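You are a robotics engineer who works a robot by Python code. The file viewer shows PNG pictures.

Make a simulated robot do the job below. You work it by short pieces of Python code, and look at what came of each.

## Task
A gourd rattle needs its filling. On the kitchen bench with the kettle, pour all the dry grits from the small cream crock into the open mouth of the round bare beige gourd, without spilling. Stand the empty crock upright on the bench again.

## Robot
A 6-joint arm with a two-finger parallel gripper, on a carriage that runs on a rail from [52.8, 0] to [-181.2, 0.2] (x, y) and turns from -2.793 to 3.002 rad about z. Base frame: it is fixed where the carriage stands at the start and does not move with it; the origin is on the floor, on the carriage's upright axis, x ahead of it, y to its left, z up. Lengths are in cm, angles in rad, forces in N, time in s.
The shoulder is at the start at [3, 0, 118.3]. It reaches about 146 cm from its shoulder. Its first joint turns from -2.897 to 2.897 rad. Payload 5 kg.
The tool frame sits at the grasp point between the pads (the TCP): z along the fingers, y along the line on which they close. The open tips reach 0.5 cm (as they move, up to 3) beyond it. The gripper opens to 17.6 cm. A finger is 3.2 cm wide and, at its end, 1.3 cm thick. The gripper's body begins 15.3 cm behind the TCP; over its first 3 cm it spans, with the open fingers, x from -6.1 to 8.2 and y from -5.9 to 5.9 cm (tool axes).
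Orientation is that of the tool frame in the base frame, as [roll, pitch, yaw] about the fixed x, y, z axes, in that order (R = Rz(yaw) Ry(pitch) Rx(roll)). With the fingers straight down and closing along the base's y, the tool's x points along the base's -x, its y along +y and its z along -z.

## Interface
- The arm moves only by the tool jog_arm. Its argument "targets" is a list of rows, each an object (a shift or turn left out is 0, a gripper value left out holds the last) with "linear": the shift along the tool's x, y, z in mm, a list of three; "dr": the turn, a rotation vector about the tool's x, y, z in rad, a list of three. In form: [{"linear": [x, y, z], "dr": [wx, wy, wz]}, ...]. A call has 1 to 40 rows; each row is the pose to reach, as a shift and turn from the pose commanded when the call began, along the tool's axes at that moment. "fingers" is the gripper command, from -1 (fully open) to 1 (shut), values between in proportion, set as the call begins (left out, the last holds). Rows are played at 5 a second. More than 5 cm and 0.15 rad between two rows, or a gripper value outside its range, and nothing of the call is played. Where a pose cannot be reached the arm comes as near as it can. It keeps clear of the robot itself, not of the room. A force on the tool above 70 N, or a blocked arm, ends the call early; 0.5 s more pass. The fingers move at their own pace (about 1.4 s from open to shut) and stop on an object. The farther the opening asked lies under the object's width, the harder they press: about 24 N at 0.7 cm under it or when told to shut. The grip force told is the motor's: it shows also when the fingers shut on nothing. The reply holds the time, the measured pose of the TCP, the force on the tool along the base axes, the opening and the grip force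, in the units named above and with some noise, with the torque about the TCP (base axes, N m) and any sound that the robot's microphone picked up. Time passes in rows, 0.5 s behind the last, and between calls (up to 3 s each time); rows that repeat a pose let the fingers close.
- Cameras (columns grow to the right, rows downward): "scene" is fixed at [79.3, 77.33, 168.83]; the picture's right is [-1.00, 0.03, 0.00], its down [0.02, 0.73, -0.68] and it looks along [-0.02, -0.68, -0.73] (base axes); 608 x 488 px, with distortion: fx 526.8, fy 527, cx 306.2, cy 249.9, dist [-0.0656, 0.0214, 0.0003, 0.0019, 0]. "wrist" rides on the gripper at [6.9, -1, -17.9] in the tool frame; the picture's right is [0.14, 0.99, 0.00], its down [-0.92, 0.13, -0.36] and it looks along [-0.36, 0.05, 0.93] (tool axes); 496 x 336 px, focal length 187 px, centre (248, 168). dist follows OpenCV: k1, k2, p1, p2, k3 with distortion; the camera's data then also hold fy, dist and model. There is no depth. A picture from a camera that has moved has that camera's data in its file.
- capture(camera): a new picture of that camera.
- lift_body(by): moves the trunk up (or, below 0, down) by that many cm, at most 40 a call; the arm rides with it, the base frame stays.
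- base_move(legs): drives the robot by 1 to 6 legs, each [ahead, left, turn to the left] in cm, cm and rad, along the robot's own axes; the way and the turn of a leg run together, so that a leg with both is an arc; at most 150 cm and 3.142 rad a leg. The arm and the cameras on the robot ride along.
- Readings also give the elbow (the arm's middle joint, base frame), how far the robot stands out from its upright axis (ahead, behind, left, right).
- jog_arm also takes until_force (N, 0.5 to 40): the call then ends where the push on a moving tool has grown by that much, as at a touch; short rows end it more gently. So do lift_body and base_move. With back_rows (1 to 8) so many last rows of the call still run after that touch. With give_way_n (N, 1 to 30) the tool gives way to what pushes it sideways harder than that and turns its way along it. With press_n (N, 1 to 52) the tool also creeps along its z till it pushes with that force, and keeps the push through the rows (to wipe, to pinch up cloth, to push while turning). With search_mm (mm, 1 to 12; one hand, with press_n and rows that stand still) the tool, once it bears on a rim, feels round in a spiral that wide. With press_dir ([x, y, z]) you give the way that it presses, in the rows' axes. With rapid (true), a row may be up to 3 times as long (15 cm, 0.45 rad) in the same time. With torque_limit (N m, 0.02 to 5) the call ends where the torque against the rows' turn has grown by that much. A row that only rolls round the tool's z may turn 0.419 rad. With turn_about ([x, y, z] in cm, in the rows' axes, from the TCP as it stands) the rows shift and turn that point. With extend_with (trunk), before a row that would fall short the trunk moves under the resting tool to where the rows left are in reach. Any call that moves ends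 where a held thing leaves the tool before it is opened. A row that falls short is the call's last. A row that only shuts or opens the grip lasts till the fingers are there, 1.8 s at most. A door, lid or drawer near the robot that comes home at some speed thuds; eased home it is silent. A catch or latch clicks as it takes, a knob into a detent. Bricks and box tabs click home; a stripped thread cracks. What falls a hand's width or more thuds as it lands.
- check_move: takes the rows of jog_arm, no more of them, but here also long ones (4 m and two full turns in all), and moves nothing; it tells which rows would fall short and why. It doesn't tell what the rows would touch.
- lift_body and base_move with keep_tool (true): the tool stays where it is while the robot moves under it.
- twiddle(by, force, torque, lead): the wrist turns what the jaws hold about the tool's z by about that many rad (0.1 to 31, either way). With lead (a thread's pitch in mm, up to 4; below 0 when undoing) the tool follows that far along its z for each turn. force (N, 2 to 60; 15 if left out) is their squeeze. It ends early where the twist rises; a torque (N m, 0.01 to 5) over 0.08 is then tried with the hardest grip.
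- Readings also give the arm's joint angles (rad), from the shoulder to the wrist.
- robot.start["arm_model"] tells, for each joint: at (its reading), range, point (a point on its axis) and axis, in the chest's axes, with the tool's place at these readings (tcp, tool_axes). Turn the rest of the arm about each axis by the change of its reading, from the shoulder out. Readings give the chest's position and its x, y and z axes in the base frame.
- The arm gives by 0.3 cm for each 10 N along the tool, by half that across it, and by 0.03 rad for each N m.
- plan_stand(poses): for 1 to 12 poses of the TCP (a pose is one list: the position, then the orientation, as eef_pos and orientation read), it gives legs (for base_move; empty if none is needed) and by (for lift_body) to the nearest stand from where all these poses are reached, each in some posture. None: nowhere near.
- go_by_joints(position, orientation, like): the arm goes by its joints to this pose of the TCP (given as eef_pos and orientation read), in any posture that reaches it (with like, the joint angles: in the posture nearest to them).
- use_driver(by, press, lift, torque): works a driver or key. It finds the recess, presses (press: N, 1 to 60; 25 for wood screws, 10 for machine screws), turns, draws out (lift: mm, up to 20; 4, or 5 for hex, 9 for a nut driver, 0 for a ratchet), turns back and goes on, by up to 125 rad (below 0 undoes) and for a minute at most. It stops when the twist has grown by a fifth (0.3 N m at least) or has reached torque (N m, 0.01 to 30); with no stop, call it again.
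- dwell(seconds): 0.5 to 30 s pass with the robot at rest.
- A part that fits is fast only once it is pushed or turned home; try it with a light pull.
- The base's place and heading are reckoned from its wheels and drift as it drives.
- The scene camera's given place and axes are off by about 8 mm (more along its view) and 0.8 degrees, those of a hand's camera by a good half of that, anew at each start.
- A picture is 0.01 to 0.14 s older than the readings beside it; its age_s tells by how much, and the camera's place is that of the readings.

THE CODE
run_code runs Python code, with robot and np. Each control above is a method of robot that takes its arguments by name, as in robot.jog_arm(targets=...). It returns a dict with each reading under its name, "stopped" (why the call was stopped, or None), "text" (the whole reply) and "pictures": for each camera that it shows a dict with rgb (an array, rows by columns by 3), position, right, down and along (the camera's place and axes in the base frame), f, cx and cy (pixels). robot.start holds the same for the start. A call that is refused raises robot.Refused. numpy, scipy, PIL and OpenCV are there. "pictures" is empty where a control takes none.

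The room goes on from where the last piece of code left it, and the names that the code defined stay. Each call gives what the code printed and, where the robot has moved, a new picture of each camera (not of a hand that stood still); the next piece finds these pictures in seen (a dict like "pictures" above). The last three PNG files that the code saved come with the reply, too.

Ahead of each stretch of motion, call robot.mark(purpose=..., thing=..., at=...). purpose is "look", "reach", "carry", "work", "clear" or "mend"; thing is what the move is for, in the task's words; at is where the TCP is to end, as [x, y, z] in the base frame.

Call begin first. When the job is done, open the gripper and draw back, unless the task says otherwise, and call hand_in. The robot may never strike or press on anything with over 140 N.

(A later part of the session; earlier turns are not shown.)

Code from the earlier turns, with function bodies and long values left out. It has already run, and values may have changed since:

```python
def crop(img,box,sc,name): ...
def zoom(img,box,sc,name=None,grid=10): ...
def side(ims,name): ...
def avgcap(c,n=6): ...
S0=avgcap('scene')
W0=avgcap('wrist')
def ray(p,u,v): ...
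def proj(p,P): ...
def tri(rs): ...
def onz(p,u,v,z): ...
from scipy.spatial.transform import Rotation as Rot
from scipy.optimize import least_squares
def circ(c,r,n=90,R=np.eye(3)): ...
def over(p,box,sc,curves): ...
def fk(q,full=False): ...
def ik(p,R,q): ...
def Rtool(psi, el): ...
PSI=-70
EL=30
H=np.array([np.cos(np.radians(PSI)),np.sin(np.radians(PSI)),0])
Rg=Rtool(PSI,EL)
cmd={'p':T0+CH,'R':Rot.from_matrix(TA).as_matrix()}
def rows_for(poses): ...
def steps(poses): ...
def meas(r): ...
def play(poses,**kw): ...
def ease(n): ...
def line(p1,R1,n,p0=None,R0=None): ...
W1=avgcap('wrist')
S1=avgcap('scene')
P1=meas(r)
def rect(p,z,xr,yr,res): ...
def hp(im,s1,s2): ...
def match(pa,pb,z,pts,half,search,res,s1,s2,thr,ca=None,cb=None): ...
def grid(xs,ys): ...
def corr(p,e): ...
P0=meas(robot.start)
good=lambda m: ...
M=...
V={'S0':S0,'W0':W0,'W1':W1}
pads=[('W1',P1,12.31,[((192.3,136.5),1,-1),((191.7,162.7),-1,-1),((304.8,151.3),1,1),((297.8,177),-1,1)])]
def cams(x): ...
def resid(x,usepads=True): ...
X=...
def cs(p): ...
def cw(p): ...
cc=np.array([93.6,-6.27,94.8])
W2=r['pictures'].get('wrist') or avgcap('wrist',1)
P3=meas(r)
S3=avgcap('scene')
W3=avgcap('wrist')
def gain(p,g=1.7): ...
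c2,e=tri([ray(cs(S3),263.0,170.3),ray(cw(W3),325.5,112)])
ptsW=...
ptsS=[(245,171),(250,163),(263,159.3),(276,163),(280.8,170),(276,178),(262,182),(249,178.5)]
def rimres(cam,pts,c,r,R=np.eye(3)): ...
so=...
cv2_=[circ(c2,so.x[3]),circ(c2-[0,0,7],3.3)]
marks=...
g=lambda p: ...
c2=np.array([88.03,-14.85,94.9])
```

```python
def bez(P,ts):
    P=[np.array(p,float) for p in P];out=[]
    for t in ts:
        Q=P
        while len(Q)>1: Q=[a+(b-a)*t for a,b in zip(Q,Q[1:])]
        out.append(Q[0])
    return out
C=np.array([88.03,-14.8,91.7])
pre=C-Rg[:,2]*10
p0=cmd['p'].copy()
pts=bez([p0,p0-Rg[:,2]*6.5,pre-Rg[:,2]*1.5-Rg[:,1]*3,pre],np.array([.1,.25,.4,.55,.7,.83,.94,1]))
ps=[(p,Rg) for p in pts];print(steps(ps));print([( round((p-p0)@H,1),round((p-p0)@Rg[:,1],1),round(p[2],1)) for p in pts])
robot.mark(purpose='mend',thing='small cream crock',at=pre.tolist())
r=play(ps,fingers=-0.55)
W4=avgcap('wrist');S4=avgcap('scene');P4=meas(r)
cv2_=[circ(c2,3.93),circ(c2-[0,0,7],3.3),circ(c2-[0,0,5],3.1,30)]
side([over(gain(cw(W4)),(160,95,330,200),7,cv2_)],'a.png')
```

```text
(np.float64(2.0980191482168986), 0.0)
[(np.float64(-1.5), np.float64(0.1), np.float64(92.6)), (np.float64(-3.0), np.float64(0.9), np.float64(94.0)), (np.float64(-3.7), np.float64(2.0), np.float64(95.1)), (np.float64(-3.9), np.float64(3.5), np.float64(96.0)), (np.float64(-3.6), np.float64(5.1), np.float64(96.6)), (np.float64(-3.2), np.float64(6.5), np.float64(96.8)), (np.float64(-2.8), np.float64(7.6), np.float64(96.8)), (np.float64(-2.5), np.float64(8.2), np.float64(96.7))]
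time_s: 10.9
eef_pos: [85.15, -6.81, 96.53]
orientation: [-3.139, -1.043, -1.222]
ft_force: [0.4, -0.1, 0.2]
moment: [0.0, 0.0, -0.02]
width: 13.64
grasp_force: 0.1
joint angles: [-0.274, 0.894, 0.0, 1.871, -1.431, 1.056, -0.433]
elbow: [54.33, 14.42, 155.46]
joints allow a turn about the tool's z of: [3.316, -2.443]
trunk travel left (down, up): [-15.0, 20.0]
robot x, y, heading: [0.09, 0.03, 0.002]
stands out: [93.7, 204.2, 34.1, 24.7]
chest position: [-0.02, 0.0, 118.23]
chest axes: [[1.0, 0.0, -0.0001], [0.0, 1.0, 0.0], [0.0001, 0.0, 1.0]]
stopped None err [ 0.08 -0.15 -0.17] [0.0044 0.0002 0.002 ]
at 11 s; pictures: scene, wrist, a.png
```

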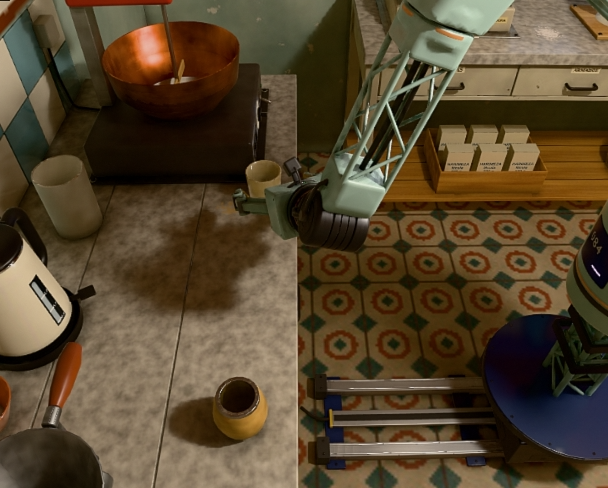

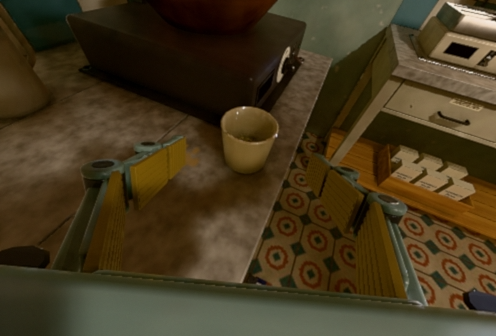

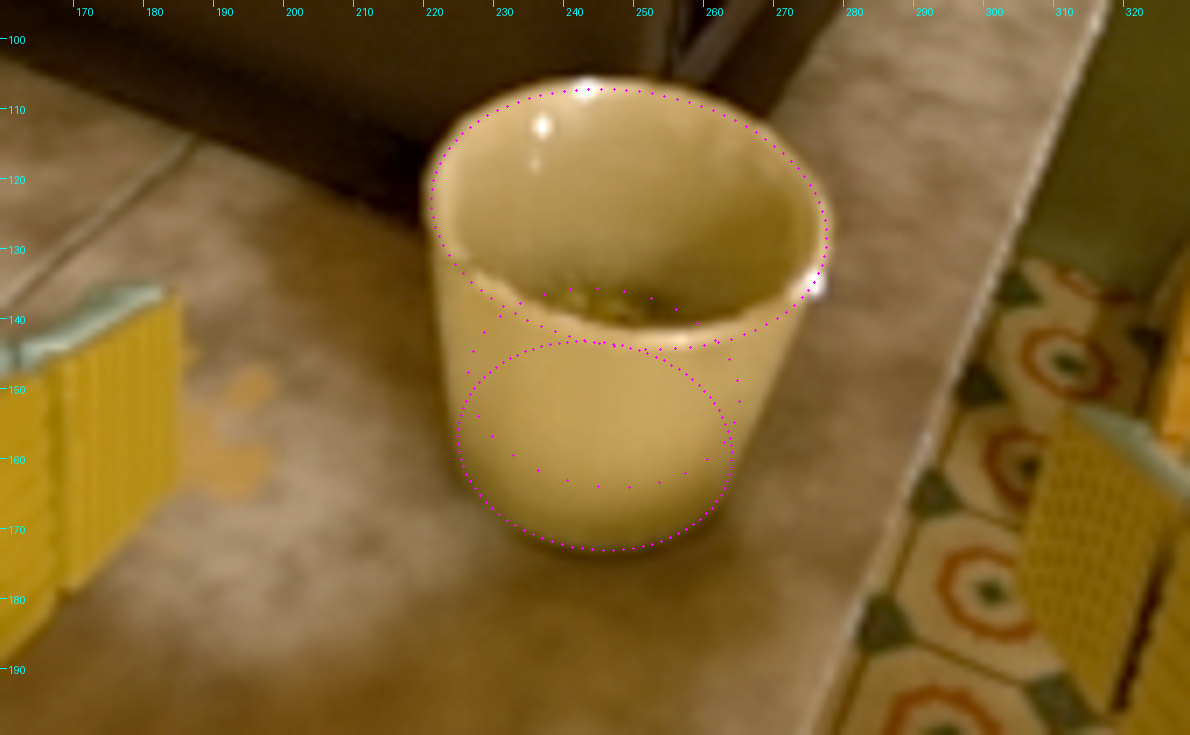

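```python
C=np.array([88.05,-14.8,91.8])
ps=line(C,Rg,7);print(steps(ps))
robot.mark(purpose='reach',thing='small cream crock',at=C.tolist())
r=play(ps)
W5=avgcap('wrist',3);P5=meas(r)
side([over(gain(cw(W5)),(160,95,330,220),7,cv2_)],'a.png')
```

```text
(np.float64(2.1189896630597227), 1.7301560672571283e-16)
time_s: 12.6
eef_pos: [88.19, -14.75, 91.88]
orientation: [3.141, -1.044, -1.223]
ft_force: [-0.2, -0.8, 0.3]
moment: [-0.01, -0.01, 0.01]
width: 13.61
grasp_force: 0.0
joint angles: [-0.162, 0.97, 0.0, 1.826, -1.546, 1.016, -0.403]
elbow: [58.59, 8.95, 151.39]
joints allow a turn about the tool's z of: [3.316, -2.618]
trunk travel left (down, up): [-15.0, 20.0]
robot x, y, heading: [0.09, 0.03, 0.002]
stands out: [96.8, 204.2, 34.1, 24.7]
chest position: [-0.02, 0.0, 118.23]
chest axes: [[1.0, 0.0, -0.0001], [0.0, 1.0, 0.0], [0.0001, 0.0, 1.0]]
stopped None err [0.14 0.05 0.08] [ 0.0029  0.0014 -0.0018]
at 13 s; pictures: scene, wrist, a.png
```

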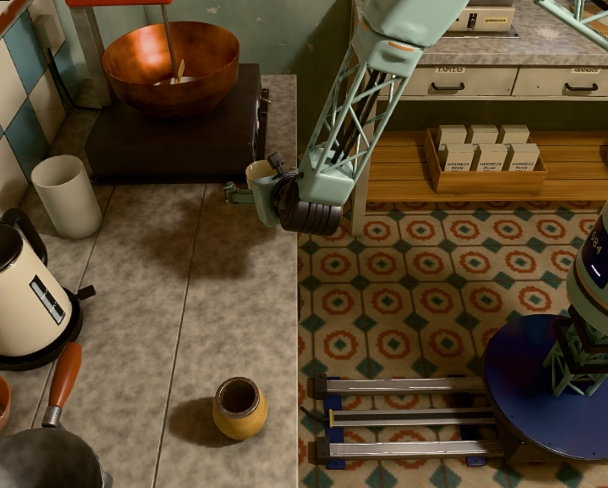

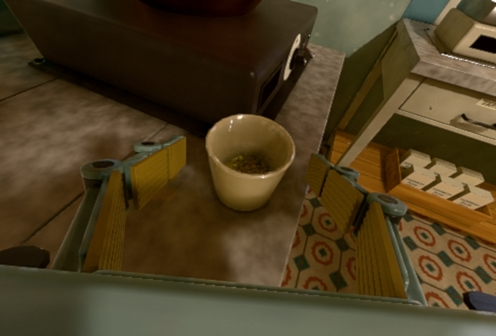

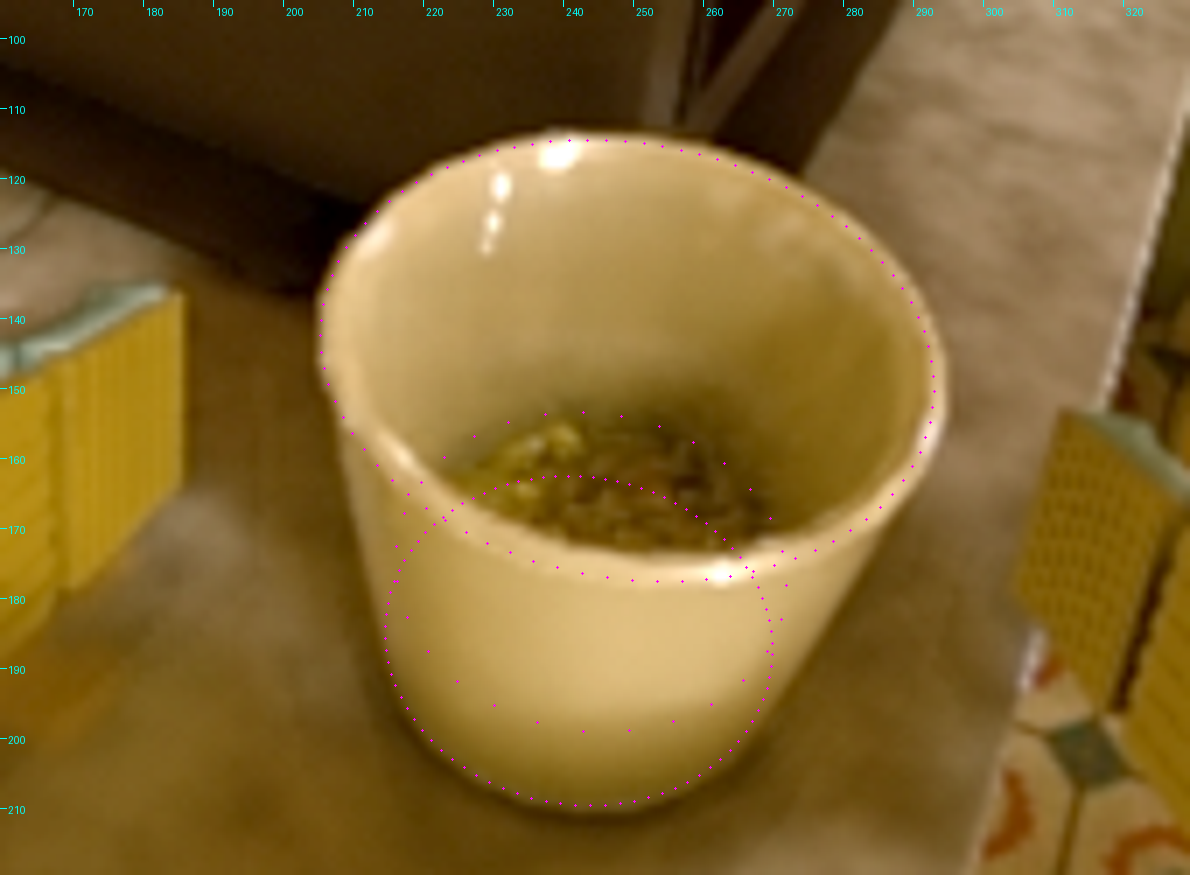

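```python
r=play([(C,Rg)]*2,fingers=1)
W6=avgcap('wrist');P6=meas(r);S6=avgcap('scene')
side([over(gain(cw(W6)),(160,95,330,220),7,cv2_)],'a.png')
```

```text
time_s: 14.2
eef_pos: [88.16, -14.74, 91.9]
orientation: [-3.136, -1.046, -1.226]
ft_force: [-1.0, -0.1, -0.9]
mean force: [0.13, -0.19, -0.09]
moment: [0.05, 0.0, 0.0]
width: 7.48
grasp_force: 21.8
joint angles: [-0.162, 0.969, 0.0, 1.827, -1.55, 1.014, -0.398]
elbow: [58.55, 9.09, 151.31]
joints allow a turn about the tool's z of: [3.316, -2.618]
trunk travel left (down, up): [-15.0, 20.0]
robot x, y, heading: [0.09, 0.03, 0.002]
stands out: [94.0, 204.2, 34.1, 24.7]
chest position: [-0.03, 0.0, 118.23]
chest axes: [[1.0, 0.0, 0.0], [0.0, 1.0, 0.0], [0.0, 0.0, 1.0]]
stopped None err [0.11 0.06 0.1 ] [ 0.0021 -0.0022  0.0006]
at 14 s; pictures: scene, wrist, a.png
```

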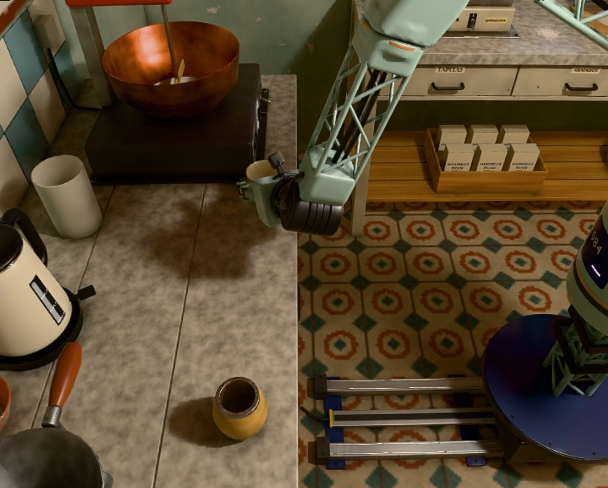

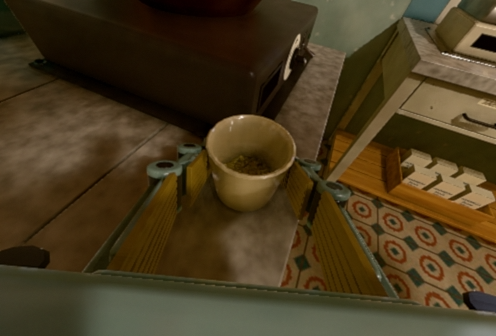

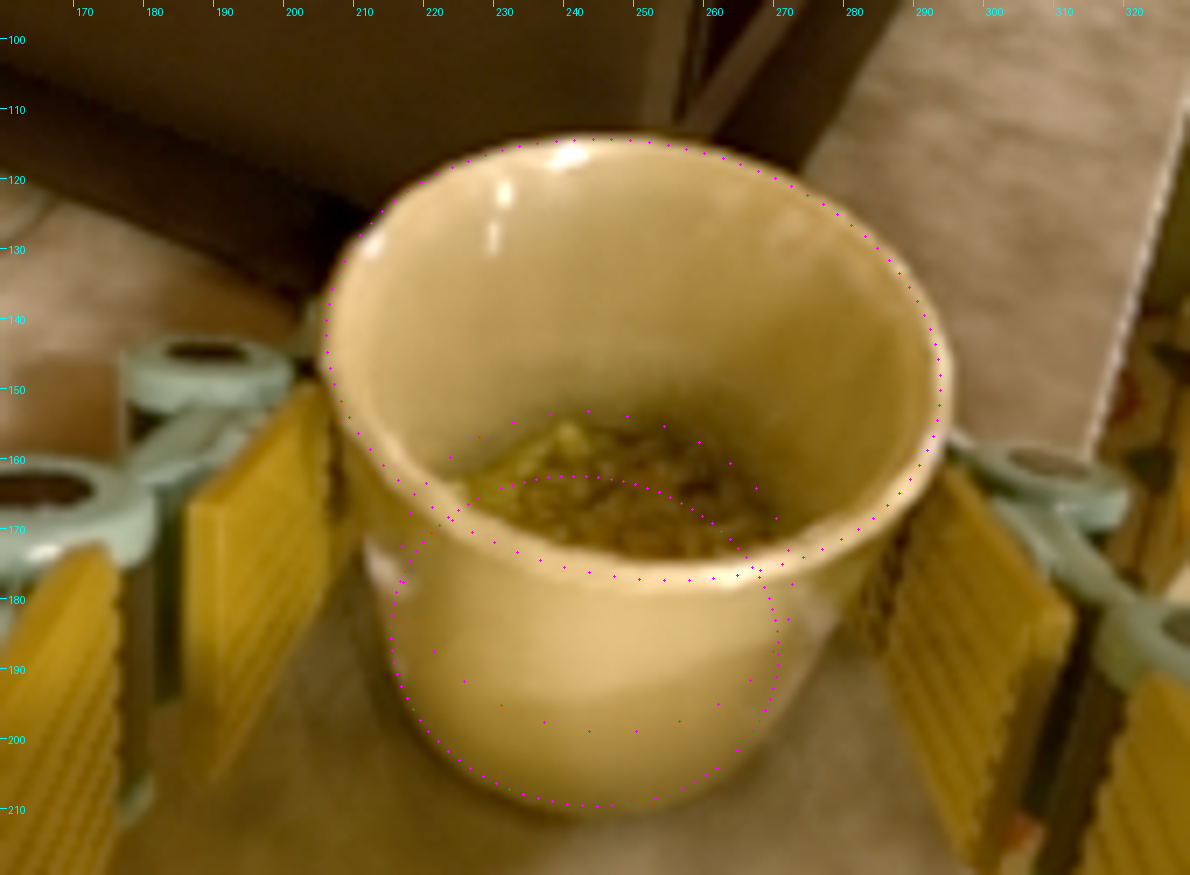

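```python
pg,Rgm=P6
cam=cw(W6)
ptsW=[(205.2,143),(209,129.5),(222,118),(244,113.3),(266,117),(284,128.5),(295.3,149),(290,166)]
def rimres2(cam,pts,c,r,R=np.eye(3),tube=0.17):
    dist=np.linalg.norm(np.array(c)-cam['position'])
    return rimres(cam,pts,c,r,R)-tube*cam['f']/dist
so=least_squares(lambda x:np.r_[rimres2(cam,ptsW,x[:3],3.86),(x[2]-94.9)/0.15],c2,diff_step=1e-4);print(so.x,so.fun.round(1))
crimT=Rgm.T@(so.x-pg); RcT=Rgm.T@np.stack([H,np.cross([0,0,1],H),[0,0,1]],1)   # crock frame in tool: fwd,left,up
print('rim centre in tool',crimT)
lipT=crimT+RcT[:,0]*3.86
def crock_pts():
    P=[]
    for dz in np.linspace(0,-7.1,30):
        P.append(circ([0,0,dz],4.03+dz*(4.03-3.35)/7.1,72))
    P.append(circ([0,0,.17],3.86,72));P.append(circ([0,0,-7.1],1.7,36))
    return crimT+np.vstack(P)@RcT.T
CP=crock_pts()
FP=np.array([[x,s*y,z] for x in(-1.6,0,1.6) for s in(-1,1) for y,z in[(3.75,2.7),(5.05,2.7),(3.75,0),(5.2,0),(7,-3),(8.5,-8)]]+[[x,y,-15.3] for x in(-6.1,0,8.2) for y in(-6,0,6)]+[[9,-1,-17.9]])
G=np.array([89.7,40.1,96.15])
prof=np.array([[2.65,-1],[2.7,0],[3.0,.2],[3.35,0.05],[3.45,-.4],[3.7,-1.2],[4.1,-2.4],[4.45,-4],[4.45,-5.5],[3.8,-7.3],[3,-8.3]])
prof=np.vstack([np.linspace(a,b,6) for a,b in zip(prof,prof[1:])])
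def clear(p,R,pts=None):
    P=p+(np.vstack([CP,FP]) if pts is None else pts)@R.T
    rz=np.stack([np.hypot(*(P[:,:2]-G[:2]).T),P[:,2]-G[2]],1)
    return np.min(np.linalg.norm(rz[:,None]-prof[None],axis=2)),P[:,2].min()-87.8
def pose_at(th,back,up,lat=0):
    R=Rtool(PSI,EL+th);return G-H*back+np.array([0,0,up])+Rg[:,1]*lat-R@lipT,R
pp,Rp=pose_at(50,1.3,4.2)
n=24;ts=ease(n)
p0=cmd['p'].copy()
pts=bez([p0,p0+[-0.3,0.8,13],p0+[0,15,19],pp+[0.5,-18,9],pp+[-0.5,1.5,8],pp],ts)
def sm(t): t=np.clip(t,0,1);return t*t*(3-2*t)
carry=[(p,Rtool(PSI,EL+50*sm((i+1-5)/(n-5)))) for i,p in enumerate(pts)]
print(steps(carry))
q=np.array(r['joint angles'])
for p,R in carry:
    q,e=ik(p,R,q);print(p.round(1),np.round(clear(p,R),1),q.round(2),fk(q,True)[2][5].round(0))
print(robot.check_move(targets=rows_for(carry))['text'])
```

```text
[ 87.98054368 -14.75378231  94.91511078] [-0.2 -0.   0.4  0.2  0.2 -0.6 -0.   0.3  0.1]
rim centre in tool [ 2.58546285  0.16487059 -1.55289635]
(np.float64(5.858156645348672), 0.06883096116991771)
[ 88.  -14.8  92.1] [33.2  0.2] [-0.16  0.97  0.    1.83 -1.55  1.02 -0.4 ] [ 78.  12. 109.]
[ 88.  -14.7  93.1] [33.1  1.2] [-0.16  0.95  0.    1.83 -1.54  1.02 -0.41] [ 78.  12. 110.]
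[ 88.  -14.4  94.5] [33.   2.6] [-0.17  0.93  0.    1.84 -1.53  1.02 -0.43] [ 78.  13. 111.]
[ 88.  -13.8  96.2] [32.7  4.3] [-0.18  0.91  0.    1.84 -1.51  1.03 -0.46] [ 78.  13. 113.]
[ 87.9 -12.7  98.2] [32.1  6.3] [-0.19  0.88  0.    1.84 -1.48  1.03 -0.49] [ 78.  14. 115.]
[ 87.9 -11.  100.3] [31.   8.4] [-0.21  0.86  0.    1.83 -1.44  1.04 -0.53] [ 78.  16. 117.]
[ 87.9  -8.5 102.3] [29.4 10.3] [-0.24  0.83  0.    1.81 -1.38  1.04 -0.58] [ 78.  18. 120.]
[ 87.9  -5.2 104.1] [27.2 12.1] [-0.27  0.8   0.    1.79 -1.3   1.04 -0.65] [ 78.  21. 122.]
[ 88.   -1.1 105.7] [24.8 13.6] [-0.31  0.78  0.    1.75 -1.21  1.05 -0.72] [ 79.  24. 125.]
[ 88.    3.8 107. ] [22.5 14.7] [-0.36  0.77  0.    1.7  -1.11  1.06 -0.79] [ 79.  28. 128.]
[ 88.    9.2 108. ] [20.6 15.5] [-0.4   0.76  0.    1.64 -1.    1.08 -0.86] [ 79.  32. 130.]
[ 87.9  14.9 108.6] [19.8 16. ] [-0.45  0.77  0.    1.57 -0.9   1.11 -0.92] [ 80.  37. 132.]
[ 87.9  20.8 108.9] [15.2 16.1] [-0.49  0.78  0.    1.49 -0.8   1.14 -0.98] [ 80.  41. 134.]
[ 87.9  26.4 108.8] [11.5 16. ] [-0.53  0.8   0.    1.41 -0.7   1.16 -1.03] [ 81.  45. 135.]
[ 87.8  31.6 108.5] [ 8.8 15.5] [-0.55  0.83  0.    1.33 -0.61  1.19 -1.07] [ 82.  49. 136.]
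[ 87.8  36.1 107.9] [ 6.5 14.9] [-0.57  0.85  0.    1.27 -0.53  1.2  -1.1 ] [ 82.  51. 137.]
[ 87.7  39.7 107. ] [ 5.5 14. ] [-0.59  0.88  0.    1.21 -0.46  1.2  -1.13] [ 83.  53. 137.]
[ 87.7  42.4 106.1] [ 4.5 13. ] [-0.59  0.89  0.    1.18 -0.4   1.2  -1.16] [ 83.  54. 137.]
[ 87.7  44.2 105. ] [ 3.9 12. ] [-0.59  0.91  0.    1.16 -0.34  1.18 -1.18] [ 84.  54. 137.]
[ 87.7  45.3 103.9] [ 3.7 10.9] [-0.58  0.91  0.    1.15 -0.29  1.16 -1.21] [ 85.  54. 136.]
[ 87.7  45.8 102.9] [3.3 9.9] [-0.57  0.92  0.    1.16 -0.25  1.13 -1.23] [ 85.  53. 135.]
[ 87.7  45.9 102.1] [2.7 9.1] [-0.56  0.92  0.    1.17 -0.22  1.11 -1.25] [ 85.  52. 135.]
[ 87.8  45.9 101.5] [2.3 8.6] [-0.56  0.92  0.    1.17 -0.2   1.09 -1.27] [ 86.  52. 134.]
[ 87.8  45.9 101.3] [2.1 8.4] [-0.55  0.92  0.    1.18 -0.19  1.09 -1.27] [ 86.  51. 134.]
every row is in reach
at 14 s; pictures: scene, wrist
```

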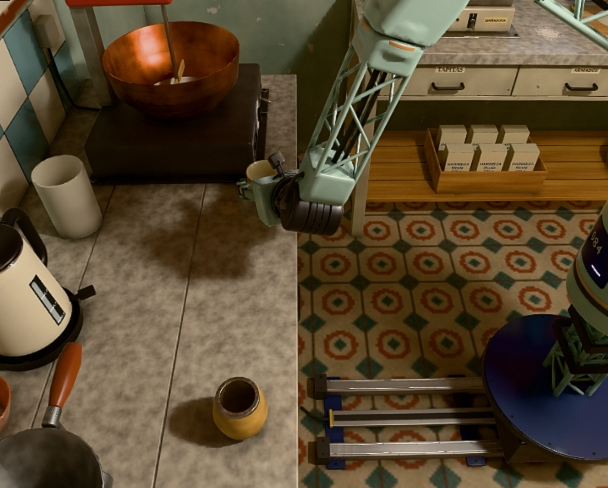

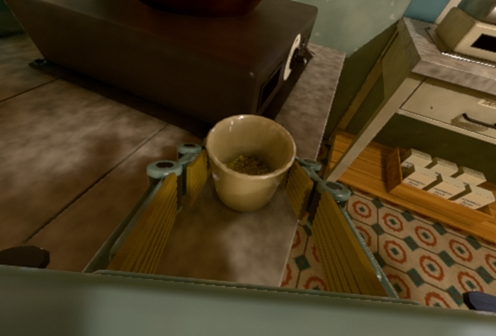

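```python
pp,Rp=pose_at(45,1.6,6.8)
n=31;ts=ease(n)
pts=bez([p0,p0+[-0.3,0.8,13],p0+[0,15,19],pp+[0.5,-18,6],pp+[-0.3,0,4.5],pp],ts)
carry=[(p,Rtool(PSI,EL+45*sm((i+1-6)/(n-6)))) for i,p in enumerate(pts)]
print(steps(carry),min(clear(p,R)[0] for p,R in carry))
robot.mark(purpose='carry',thing='small cream crock',at=pp.tolist())
r=play(carry)
W7=avgcap('wrist');P7=meas(r);S7=avgcap('scene')
def model_curves(P): 
    p,R=P;return [circ(p+R@crimT,3.86,90,R@RcT),circ(G,3.42),circ(G,2.65)]
side([over(gain(cw(W7)),(170,70,330,220),6,model_curves(P7))],'a.png')
```

```text
(np.float64(4.503334651962361), 0.0470987570626182) 3.9165288699694214
time_s: 20.9
eef_pos: [87.61, 46.23, 103.55]
orientation: [-3.139, -0.26, -1.225]
ft_force: [0.0, 0.3, -2.1]
moment: [-0.02, 0.0, 0.02]
width: 7.48
grasp_force: 21.5
joint angles: [-0.586, 0.922, 0.0, 1.141, -0.278, 1.154, -1.21]
elbow: [48.49, 29.88, 154.06]
joints allow a turn about the tool's z of: [4.189, -1.745]
trunk travel left (down, up): [-15.0, 20.0]
robot x, y, heading: [0.09, 0.03, 0.002]
stands out: [93.9, 204.2, 61.4, 24.7]
chest position: [-0.02, 0.01, 118.23]
chest axes: [[1.0, 0.0, -0.0001], [0.0, 1.0, -0.0001], [0.0001, 0.0001, 1.0]]
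stopped None err [-0.05  0.03  0.04] [ 0.0025 -0.0017 -0.0026]
at 21 s; pictures: scene, wrist, a.png
```

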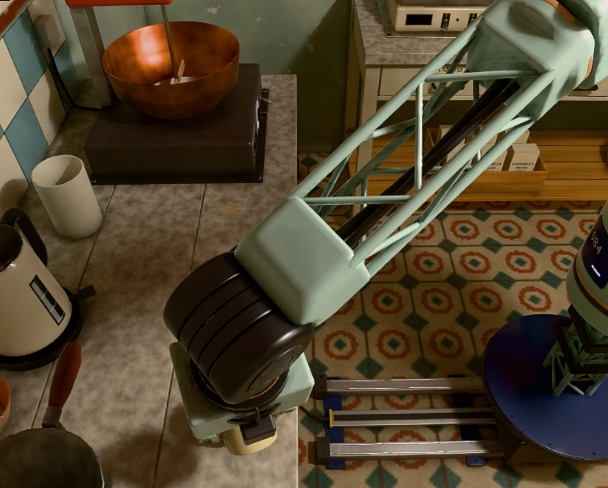

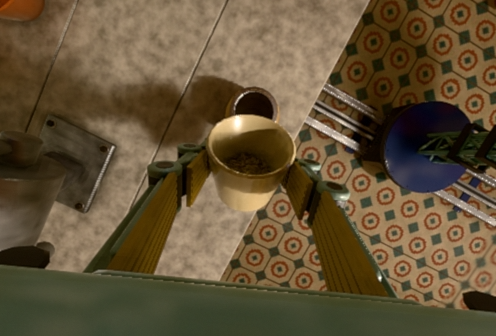

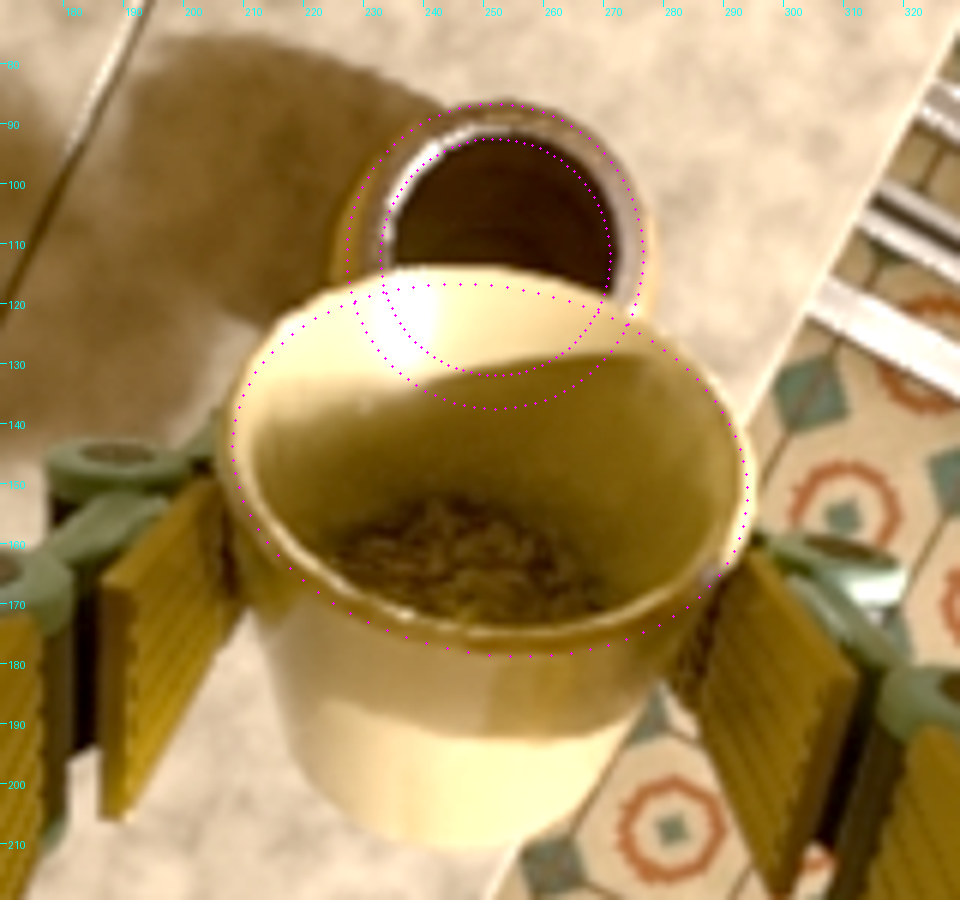

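```python
for nm,P,W in (('0',P0,W0),('1',P1,W1),('3',P3,W3),('4',P4,W4),('5',P5,W5),('6',P6,W6),('7',P7,W7)):
    p,R=P;print(nm,(R.T@(W['position']-p)).round(2),(R.T@W['along']).round(4),(R.T@W['right']).round(4))
rc=robot.capture(camera='wrist');print({k:v for k,v in rc.items() if k not in('pictures',)})
side([zoom(W7['rgb'],(218,78,288,128),12),zoom(S0['rgb'],(208,370,268,425),10)],'a.png')
side([zoom(gain(W6)['rgb'],(195,105,305,215),6),zoom(W7['rgb'],(195,105,305,215),6)],'b.png')
```

```text
0 [  7.    -0.86 -17.83] [-0.3587  0.0482  0.9322] [0.1369 0.9906 0.0014]
1 [  6.8   -0.96 -17.83] [-0.3601  0.0501  0.9316] [ 1.373e-01  9.905e-01 -2.000e-04]
3 [  6.95  -0.87 -17.88] [-0.3593  0.0474  0.932 ] [0.1368 0.9907 0.0025]
4 [  6.99  -0.86 -18.01] [-0.3576  0.0489  0.9326] [1.370e-01 9.905e-01 8.000e-04]
5 [  6.85  -0.72 -17.86] [-0.3584  0.0502  0.9322] [1.393e-01 9.902e-01 3.000e-04]
6 [  6.84  -0.84 -17.79] [-0.3598  0.0508  0.9317] [ 1.373e-01  9.905e-01 -9.000e-04]
7 [  6.98  -0.93 -17.91] [-0.3593  0.0497  0.9319] [1.379e-01 9.904e-01 4.000e-04]
{'stopped': None, 'text': 'taken', 'taken': ''}
at 21 s; pictures: a.png, b.png
```

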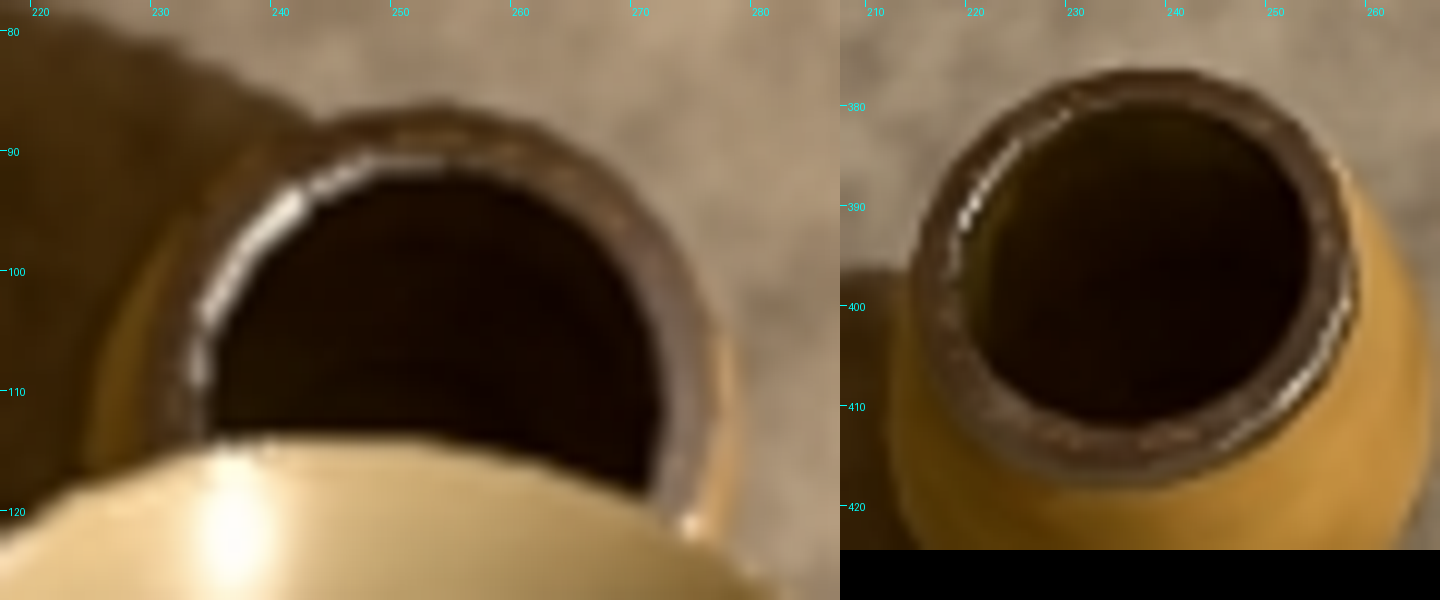

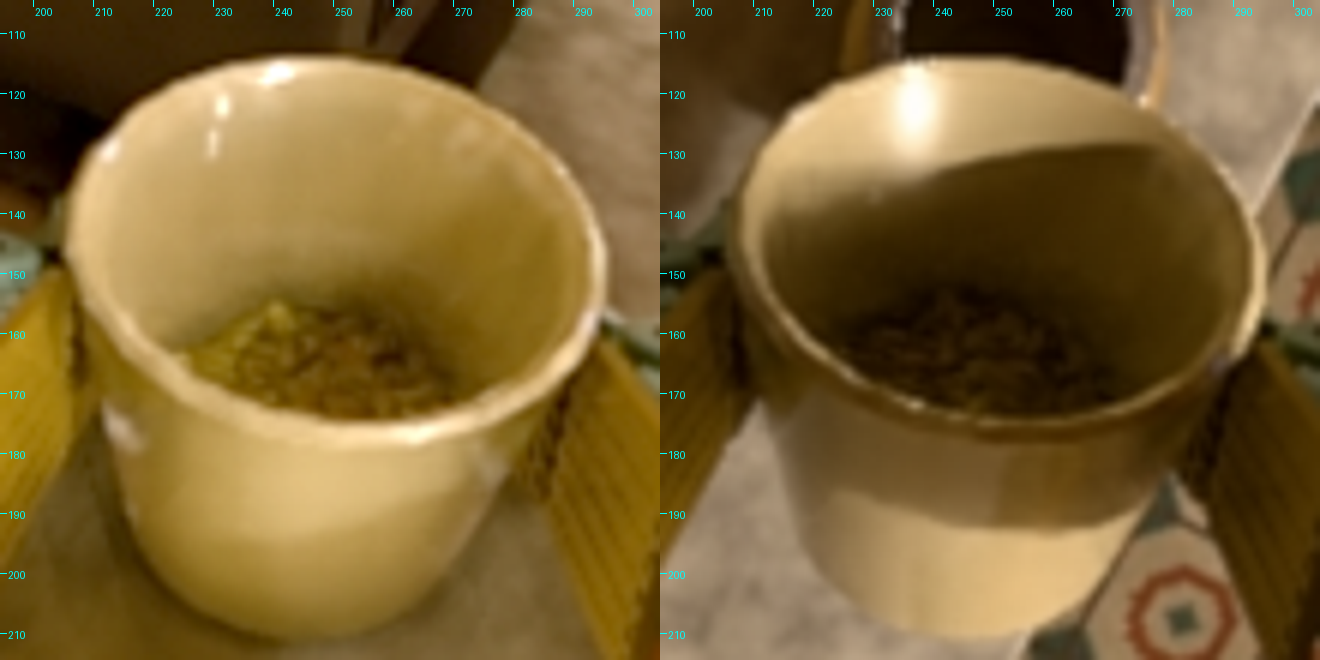

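```python
prs=((P0,W0),(P1,W1),(P3,W3),(P4,W4),(P5,W5),(P6,W6),(P7,W7))
def Rcam(W):
    U,_,Vt=np.linalg.svd(np.stack([W['right'],W['down'],W['along']],1));return U@Vt
mp=np.mean([P[1].T@(W['position']-P[0]) for P,W in prs],0)
mR=Rot.from_matrix([P[1].T@Rcam(W) for P,W in prs]).mean().as_matrix()
def toolpose(W):
    R=Rcam(W)@mR.T;return W['position']-R@mp,R
pg,Rgm=toolpose(W6)
crimT=Rgm.T@(so.x-pg); RcT=Rgm.T@np.stack([H,np.cross([0,0,1],H),[0,0,1]],1);lipT=crimT+RcT[:,0]*3.86;CP=crock_pts()
print(crimT,lipT,'tool now',toolpose(W7)[0]-cmd['p'])
in7=[(235,113),(235.3,106),(238.3,99.5),(244.5,94.2),(253,92),(261,93.6),(268,99),(272,106),(272.8,112),(271.5,118)]
out7=[(229,112),(230.3,102),(245,87.4),(254,86),(263,88),(271,94),(276,103),(277.3,112)]
inS=[(219.8,398),(223.5,387.5),(230,381.8),(238,379.8),(247,382.2),(253,388.5),(254.7,396),(252,404),(245,409.8),(235,412),(226,409.5),(221,404)]
outS=[(214.3,398),(217.5,387.5),(226,379),(238,376.2),(249,378.8),(256.5,386.5),(259.3,397),(255,408.5),(246,416),(234,418.3)]
out0=[(315.5,197.3),(322.5,200),(325.7,207),(322,214),(314,216.5)]
def fg(x):
    c=x[:3];return np.r_[rimres2(cw(W7),in7,c,x[3],tube=-x[4]),rimres2(cw(W7),out7,c,x[3],tube=x[4]),rimres2(cs(S0),inS,c,x[3],tube=-x[4]),rimres2(cs(S0),outS,c,x[3],tube=x[4]),rimres2(cw(W0),out0,c,x[3],tube=x[4])]
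sg=least_squares(fg,np.r_[G,3.0,.35],diff_step=1e-4);print(sg.x,sg.fun.round(1))
# size-only estimate of the height
def fg2(x):
    c=x[:3];return np.r_[rimres2(cw(W7),in7,c,x[3],tube=-x[4]),rimres2(cw(W7),out7,c,x[3],tube=x[4]),rimres2(cs(S0),inS,c+[x[5],x[6],0],x[3],tube=-x[4]),rimres2(cs(S0),outS,c+[x[5],x[6],0],x[3],tube=x[4])]
sg2=least_squares(fg2,np.r_[G,3.0,.35,.1,.1],diff_step=1e-4);print(sg2.x)
mb_SW7=match(S0,W7,87.77,grid(range(84,112,3),range(20,33,3))+grid(range(102,110,3),range(33,44,3)),2.2,1.5,0.125,1.5,10,0.75,cs(S0),cw(W7))
print([(a[2],tuple(np.round(a[3],2).tolist())) for a in mb_SW7])
```

```text
[ 2.67092058  0.11666534 -1.62798304] [4.60750731 0.11301225 1.71106151] tool now [0.02649466 0.01202052 0.0923535 ]
[89.62591416 39.95343536 96.27199871  3.00323537  0.39001699] [-0.9 -0.6 -0.3 -0.3 -0.3 -0.   0.1  0.6  0.7  0.4 -0.4  0.   0.3  0.3
  0.5  0.3 -0.1 -0.3 -0.1  0.1  0.7  0.7  0.1 -0.3 -0.2  0.  -0.2 -0.3
  0.1  0.2  0.4  0.1  0.  -0.7 -0.9 -1.3 -0.6  0.1  0.8  1.   0.3 -0.3
  0.2  0.7  0.3]
[8.95965616e+01 3.98735104e+01 9.60819392e+01 3.00927607e+00
 3.91096285e-01 1.03151772e-01 1.70565240e-02]
[((84, 20), (-0.11, -0.19)), ((84, 23), (-0.08, -0.21)), ((84, 26), (-0.09, -0.19)), ((84, 29), (-0.14, -0.17)), ((84, 32), (-0.11, -0.16)), ((87, 23), (-0.09, -0.19)), ((87, 26), (-0.1, -0.17)), ((87, 29), (-0.04, -0.16)), ((90, 23), (-0.09, -0.14)), ((90, 26), (-0.07, -0.17)), ((90, 29), (-0.1, -0.02)), ((93, 26), (-0.05, -0.14)), ((96, 26), (-0.04, -0.11)), ((96, 29), (-0.04, -0.13)), ((99, 29), (-0.02, -0.14)), ((99, 32), (-0.04, -0.11)), ((102, 29), (-0.06, 0.13)), ((102, 32), (-0.07, -0.13)), ((105, 32), (-0.06, -0.1)), ((108, 32), (-0.12, 0.1)), ((102, 33), (-0.07, -0.11)), ((102, 36), (-0.07, -0.22)), ((102, 39), (-0.11, -0.33)), ((102, 42),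 (-0.02, -0.68)), ((105, 33), (-0.05, -0.1)), ((105, 36), (-0.04, -0.09)), ((105, 39), (-0.14, -0.12)), ((108, 33), (-0.06, -0.08)), ((108, 36), (-0.02, -0.09)), ((108, 39), (-0.05, -0.07))]
at 21 s; pictures: none, as the robot has not moved
```

```python
V['W7']=W7
M.append(('S0','W7','b',[a for a in mb_SW7 if a[2][0]!=102 and a[2] not in((108,32),(90,29))]))
mf_SW7=match(S0,W7,0,grid(range(24,70,10),range(-70,-25,10)),9,4,0.3,2,12,0.8,cs(S0),cw(W7));print(len(mf_SW7))
if mf_SW7: M.append(('S0','W7','f',mf_SW7))
pads[0]=('W1',toolpose(W1),)+pads[0][2:]
sol=least_squares(resid,X,loss='soft_l1',x_scale=np.r_[[1]*3,[.01]*3,[1]*3,[.01]*3,1,1,1]);X=sol.x;print(X.round(4),np.sqrt(np.mean(sol.fun**2)))
sg=least_squares(fg,np.r_[G,3.0,.35],diff_step=1e-4);print('gourd',sg.x,np.std(sg.fun))
cam=cw(W6)
ptsW4=[(219.7,122),(224,112.5),(234,107),(245,105.3),(258,107.5),(271,114.5),(278.6,127)]
ptsW1=[(213.7,124),(219,115),(228,110.3),(238,108.6),(250,110.5),(261,117),(266.6,128)]
ptsS0=[(216.2,198),(221,189),(236,184.2),(249,187.5),(254,196)]
ptsS3=[(244.8,171),(250,162.7),(263,159.2),(275,162),(280.9,170)]
def fc(x):
    c=x[:3];c0=np.r_[x[4:6],x[2]]
    return np.r_[rimres2(cw(W6),ptsW,c,x[3]),rimres2(cw(W4),ptsW4,c,x[3]),rimres2(cs(S3),ptsS3,c,x[3]),rimres2(cw(W1),ptsW1,c0,x[3]),rimres2(cs(S0),ptsS0,c0,x[3]),
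      rimres2(cw(W6),[(222,165),(240,173),(258,175),(275,171.5)],c,x[3],tube=-.17)]
so=least_squares(fc,np.r_[c2,3.86,cc[:2]],diff_step=1e-4);print('crock',so.x,so.fun.round(1))
```

```text
14
[-5.92500e-01  4.24000e-02  5.62200e-01 -3.00000e-03 -7.80000e-03
 -8.30000e-03  5.20000e-02  3.41100e-01  1.69600e-01 -6.70000e-03
 -1.00000e-03  1.60000e-03  8.76266e+01  2.00810e+00  1.54180e+00] 0.5806897067846045
gourd [89.6643817  39.98563114 96.25104062  2.98390549  0.38871944] 0.41344275040903355
crock [ 88.08344138 -14.71283411  94.94850716   3.82360267  93.57181116
  -5.98482437] [-0.5 -0.6 -0.2 -0.4 -0.3 -0.9  0.   0.7  0.7  1.1  0.9  0.9  0.6  0.3
  0.3  0.1  0.2 -0.3 -0.5 -0.2  0.1 -0.5 -0.4  0.1  0.3 -0.1 -0.4 -0.2
  0.3  0.1  0.  -0.2  0.1 -0.2 -0.2  0.1]
at 21 s; pictures: none, as the robot has not moved
```

```python
G=sg.x[:3].copy()
crimT=Rgm.T@(so.x[:3]-pg);lipT=crimT+RcT[:,0]*3.85;CP=crock_pts()
a=np.linspace(np.pi*1.2,-0.3,25)
prof=np.vstack([np.stack([2.99+.39*np.cos(a),.39*np.sin(a)],1)]+[np.linspace(u,v,6) for u,v in zip([[3.4,-.4],[3.7,-1.2],[4.1,-2.4],[4.45,-4],[4.45,-5.5]],[[3.7,-1.2],[4.1,-2.4],[4.45,-4],[4.45,-5.5],[3.8,-7.3]])])
from scipy.optimize import brentq
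THS=np.array([50,55,60,65,70,75,80,85,90,100,110,120,130,140.])
BK=np.interp(THS,[50,70,140],[1.2,0.95,0.85])
UP=np.array([brentq(lambda u:clear(*pose_at(t,b,u))[0]-0.5,lo,6) for t,b,lo in zip(THS,BK,np.interp(THS,[50,85,110,140],[1.9,.6,0,-.3]))])
print(np.c_[THS,BK,UP].round(2))
def pour(th,extra=0): return pose_at(th,np.interp(th,THS,BK),np.interp(th,THS,UP)+extra)
n=12
ps=[]
p_st=cmd['p']+cmd['R']@lipT;pe,Re=pour(68,0.35);l_e=pe+Re@lipT
for t in ease(n):
    R=Rtool(PSI,EL+45+23*t);ps.append((p_st+(l_e-p_st)*t-R@lipT,R))
print(steps(ps),[round(clear(*x)[0],2) for x in ps])
robot.mark(purpose='work',thing='pour the grits from the crock into the gourd',at=pe.tolist())
r=play(ps,until_force=3)
def look(name='a.png',box=(190,62,310,190)):
    W=avgcap('wrist');p,R=toolpose(W)
    lip=p+R@lipT;print('lip back,lat,up',round((G-lip)@H,2),round((lip-G)@Rg[:,1],2),round(lip[2]-G[2],2),'clear',np.round(clear(p,R),2))
    side([over(cw(W),box,6,[circ(p+R@crimT,3.85,90,R@RcT),circ(G,3.37),circ(G,2.6)]),zoom(gain(W)['rgb'],box,6)],name)
    return W
W8=look()
```

```text
[[ 50.     1.2    2.53]
 [ 55.     1.14   2.28]
 [ 60.     1.08   2.05]
 [ 65.     1.01   1.84]
 [ 70.     0.95   1.64]
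 [ 75.     0.94   1.43]
 [ 80.     0.94   1.24]
 [ 85.     0.93   1.05]
 [ 90.     0.92   0.88]
 [100.     0.91   0.53]
 [110.     0.89   0.18]
 [120.     0.88   0.19]
 [130.     0.86   0.23]
 [140.     0.85   0.31]]
(np.float64(0.3898493371679125), 0.049713602883773696) [np.float64(3.78), np.float64(3.67), np.float64(3.49), np.float64(3.24), np.float64(2.92), np.float64(2.56), np.float64(2.16), np.float64(1.77), np.float64(1.41), np.float64(1.11), np.float64(0.91), np.float64(0.84)]
time_s: 23.7
eef_pos: [88.07, 44.85, 100.63]
orientation: [3.14, 0.14, -1.22]
ft_force: [-0.1, 0.1, -1.3]
moment: [0.03, 0.03, 0.01]
width: 7.48
grasp_force: 21.9
joint angles: [-0.438, 0.899, 0.0, 1.243, 0.166, 0.997, -1.573]
elbow: [51.43, 22.93, 155.29]
joints allow a turn about the tool's z of: [4.538, -1.396]
trunk travel left (down, up): [-15.0, 20.0]
robot x, y, heading: [0.09, 0.03, 0.002]
stands out: [96.3, 204.2, 49.0, 24.7]
chest position: [-0.01, -0.01, 118.23]
chest axes: [[1.0, 0.0, -0.0002], [0.0, 1.0, 0.0001], [0.0002, -0.0001, 1.0]]
stopped None err [ 0.22 -0.14  0.  ] [-0.0002  0.0016  0.002 ]
lip back,lat,up 0.88 -0.08 2.16 clear [0.89 8.4 ]
at 24 s; pictures: scene, wrist, a.png
```

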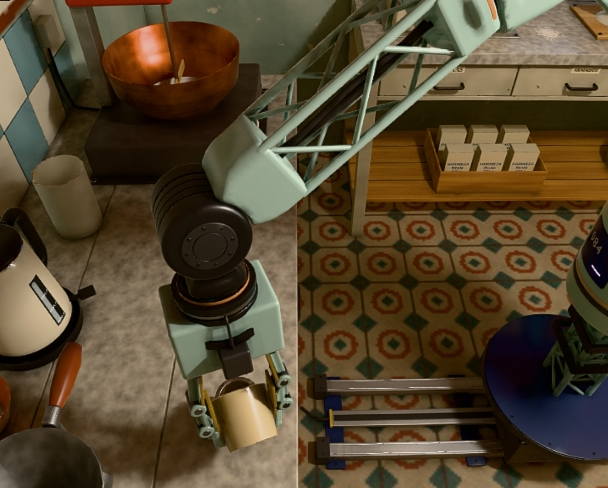

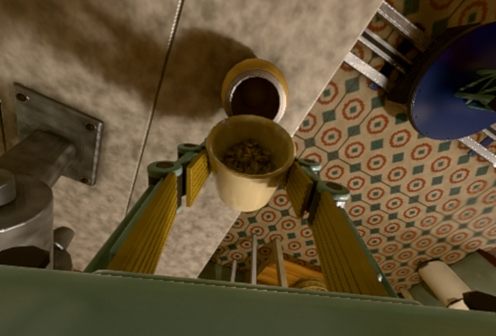

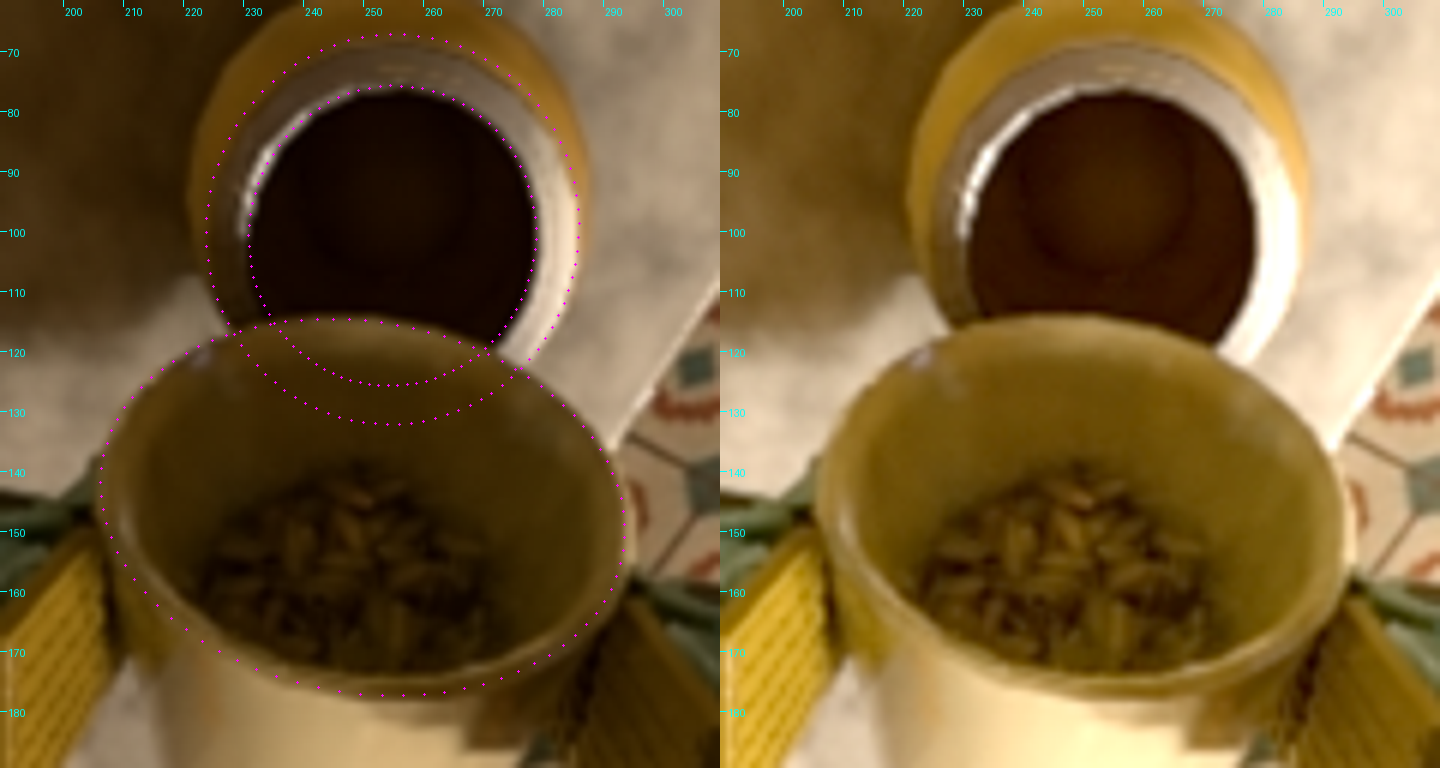

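```python
ths=np.linspace(68,92,25)[1:]
ps=[pour(t,np.interp(t,[68,78],[0.35,0])) for t in ths]
robot.mark(purpose='work',thing='pour the grits from the crock into the gourd',at=ps[-1][0].tolist())
r=play(ps,until_force=3)
W9=look(box=(190,55,310,185))
```

```text
time_s: 29.3
eef_pos: [88.28, 43.62, 100.87]
orientation: [-3.14, 0.562, -1.222]
ft_force: [-0.2, 0.2, -2.3]
moment: [-0.01, -0.03, 0.05]
width: 7.48
grasp_force: 21.7
joint angles: [-0.288, 0.93, 0.0, 1.278, 0.648, 1.072, -1.991]
elbow: [55.58, 15.47, 153.52]
joints allow a turn about the tool's z of: [4.887, -0.873]
trunk travel left (down, up): [-15.0, 20.0]
robot x, y, heading: [0.09, 0.03, 0.002]
stands out: [100.4, 204.2, 48.0, 24.7]
chest position: [-0.03, 0.0, 118.23]
chest axes: [[1.0, -0.0001, -0.0001], [0.0001, 1.0, 0.0], [0.0001, 0.0, 1.0]]
stopped None err [-0.03 -0.08 -0.07] [ 0.0037 -0.0001 -0.0011]
lip back,lat,up 0.86 -0.07 0.86 clear [0.56 9.13]
at 30 s; pictures: scene, wrist, a.png
```

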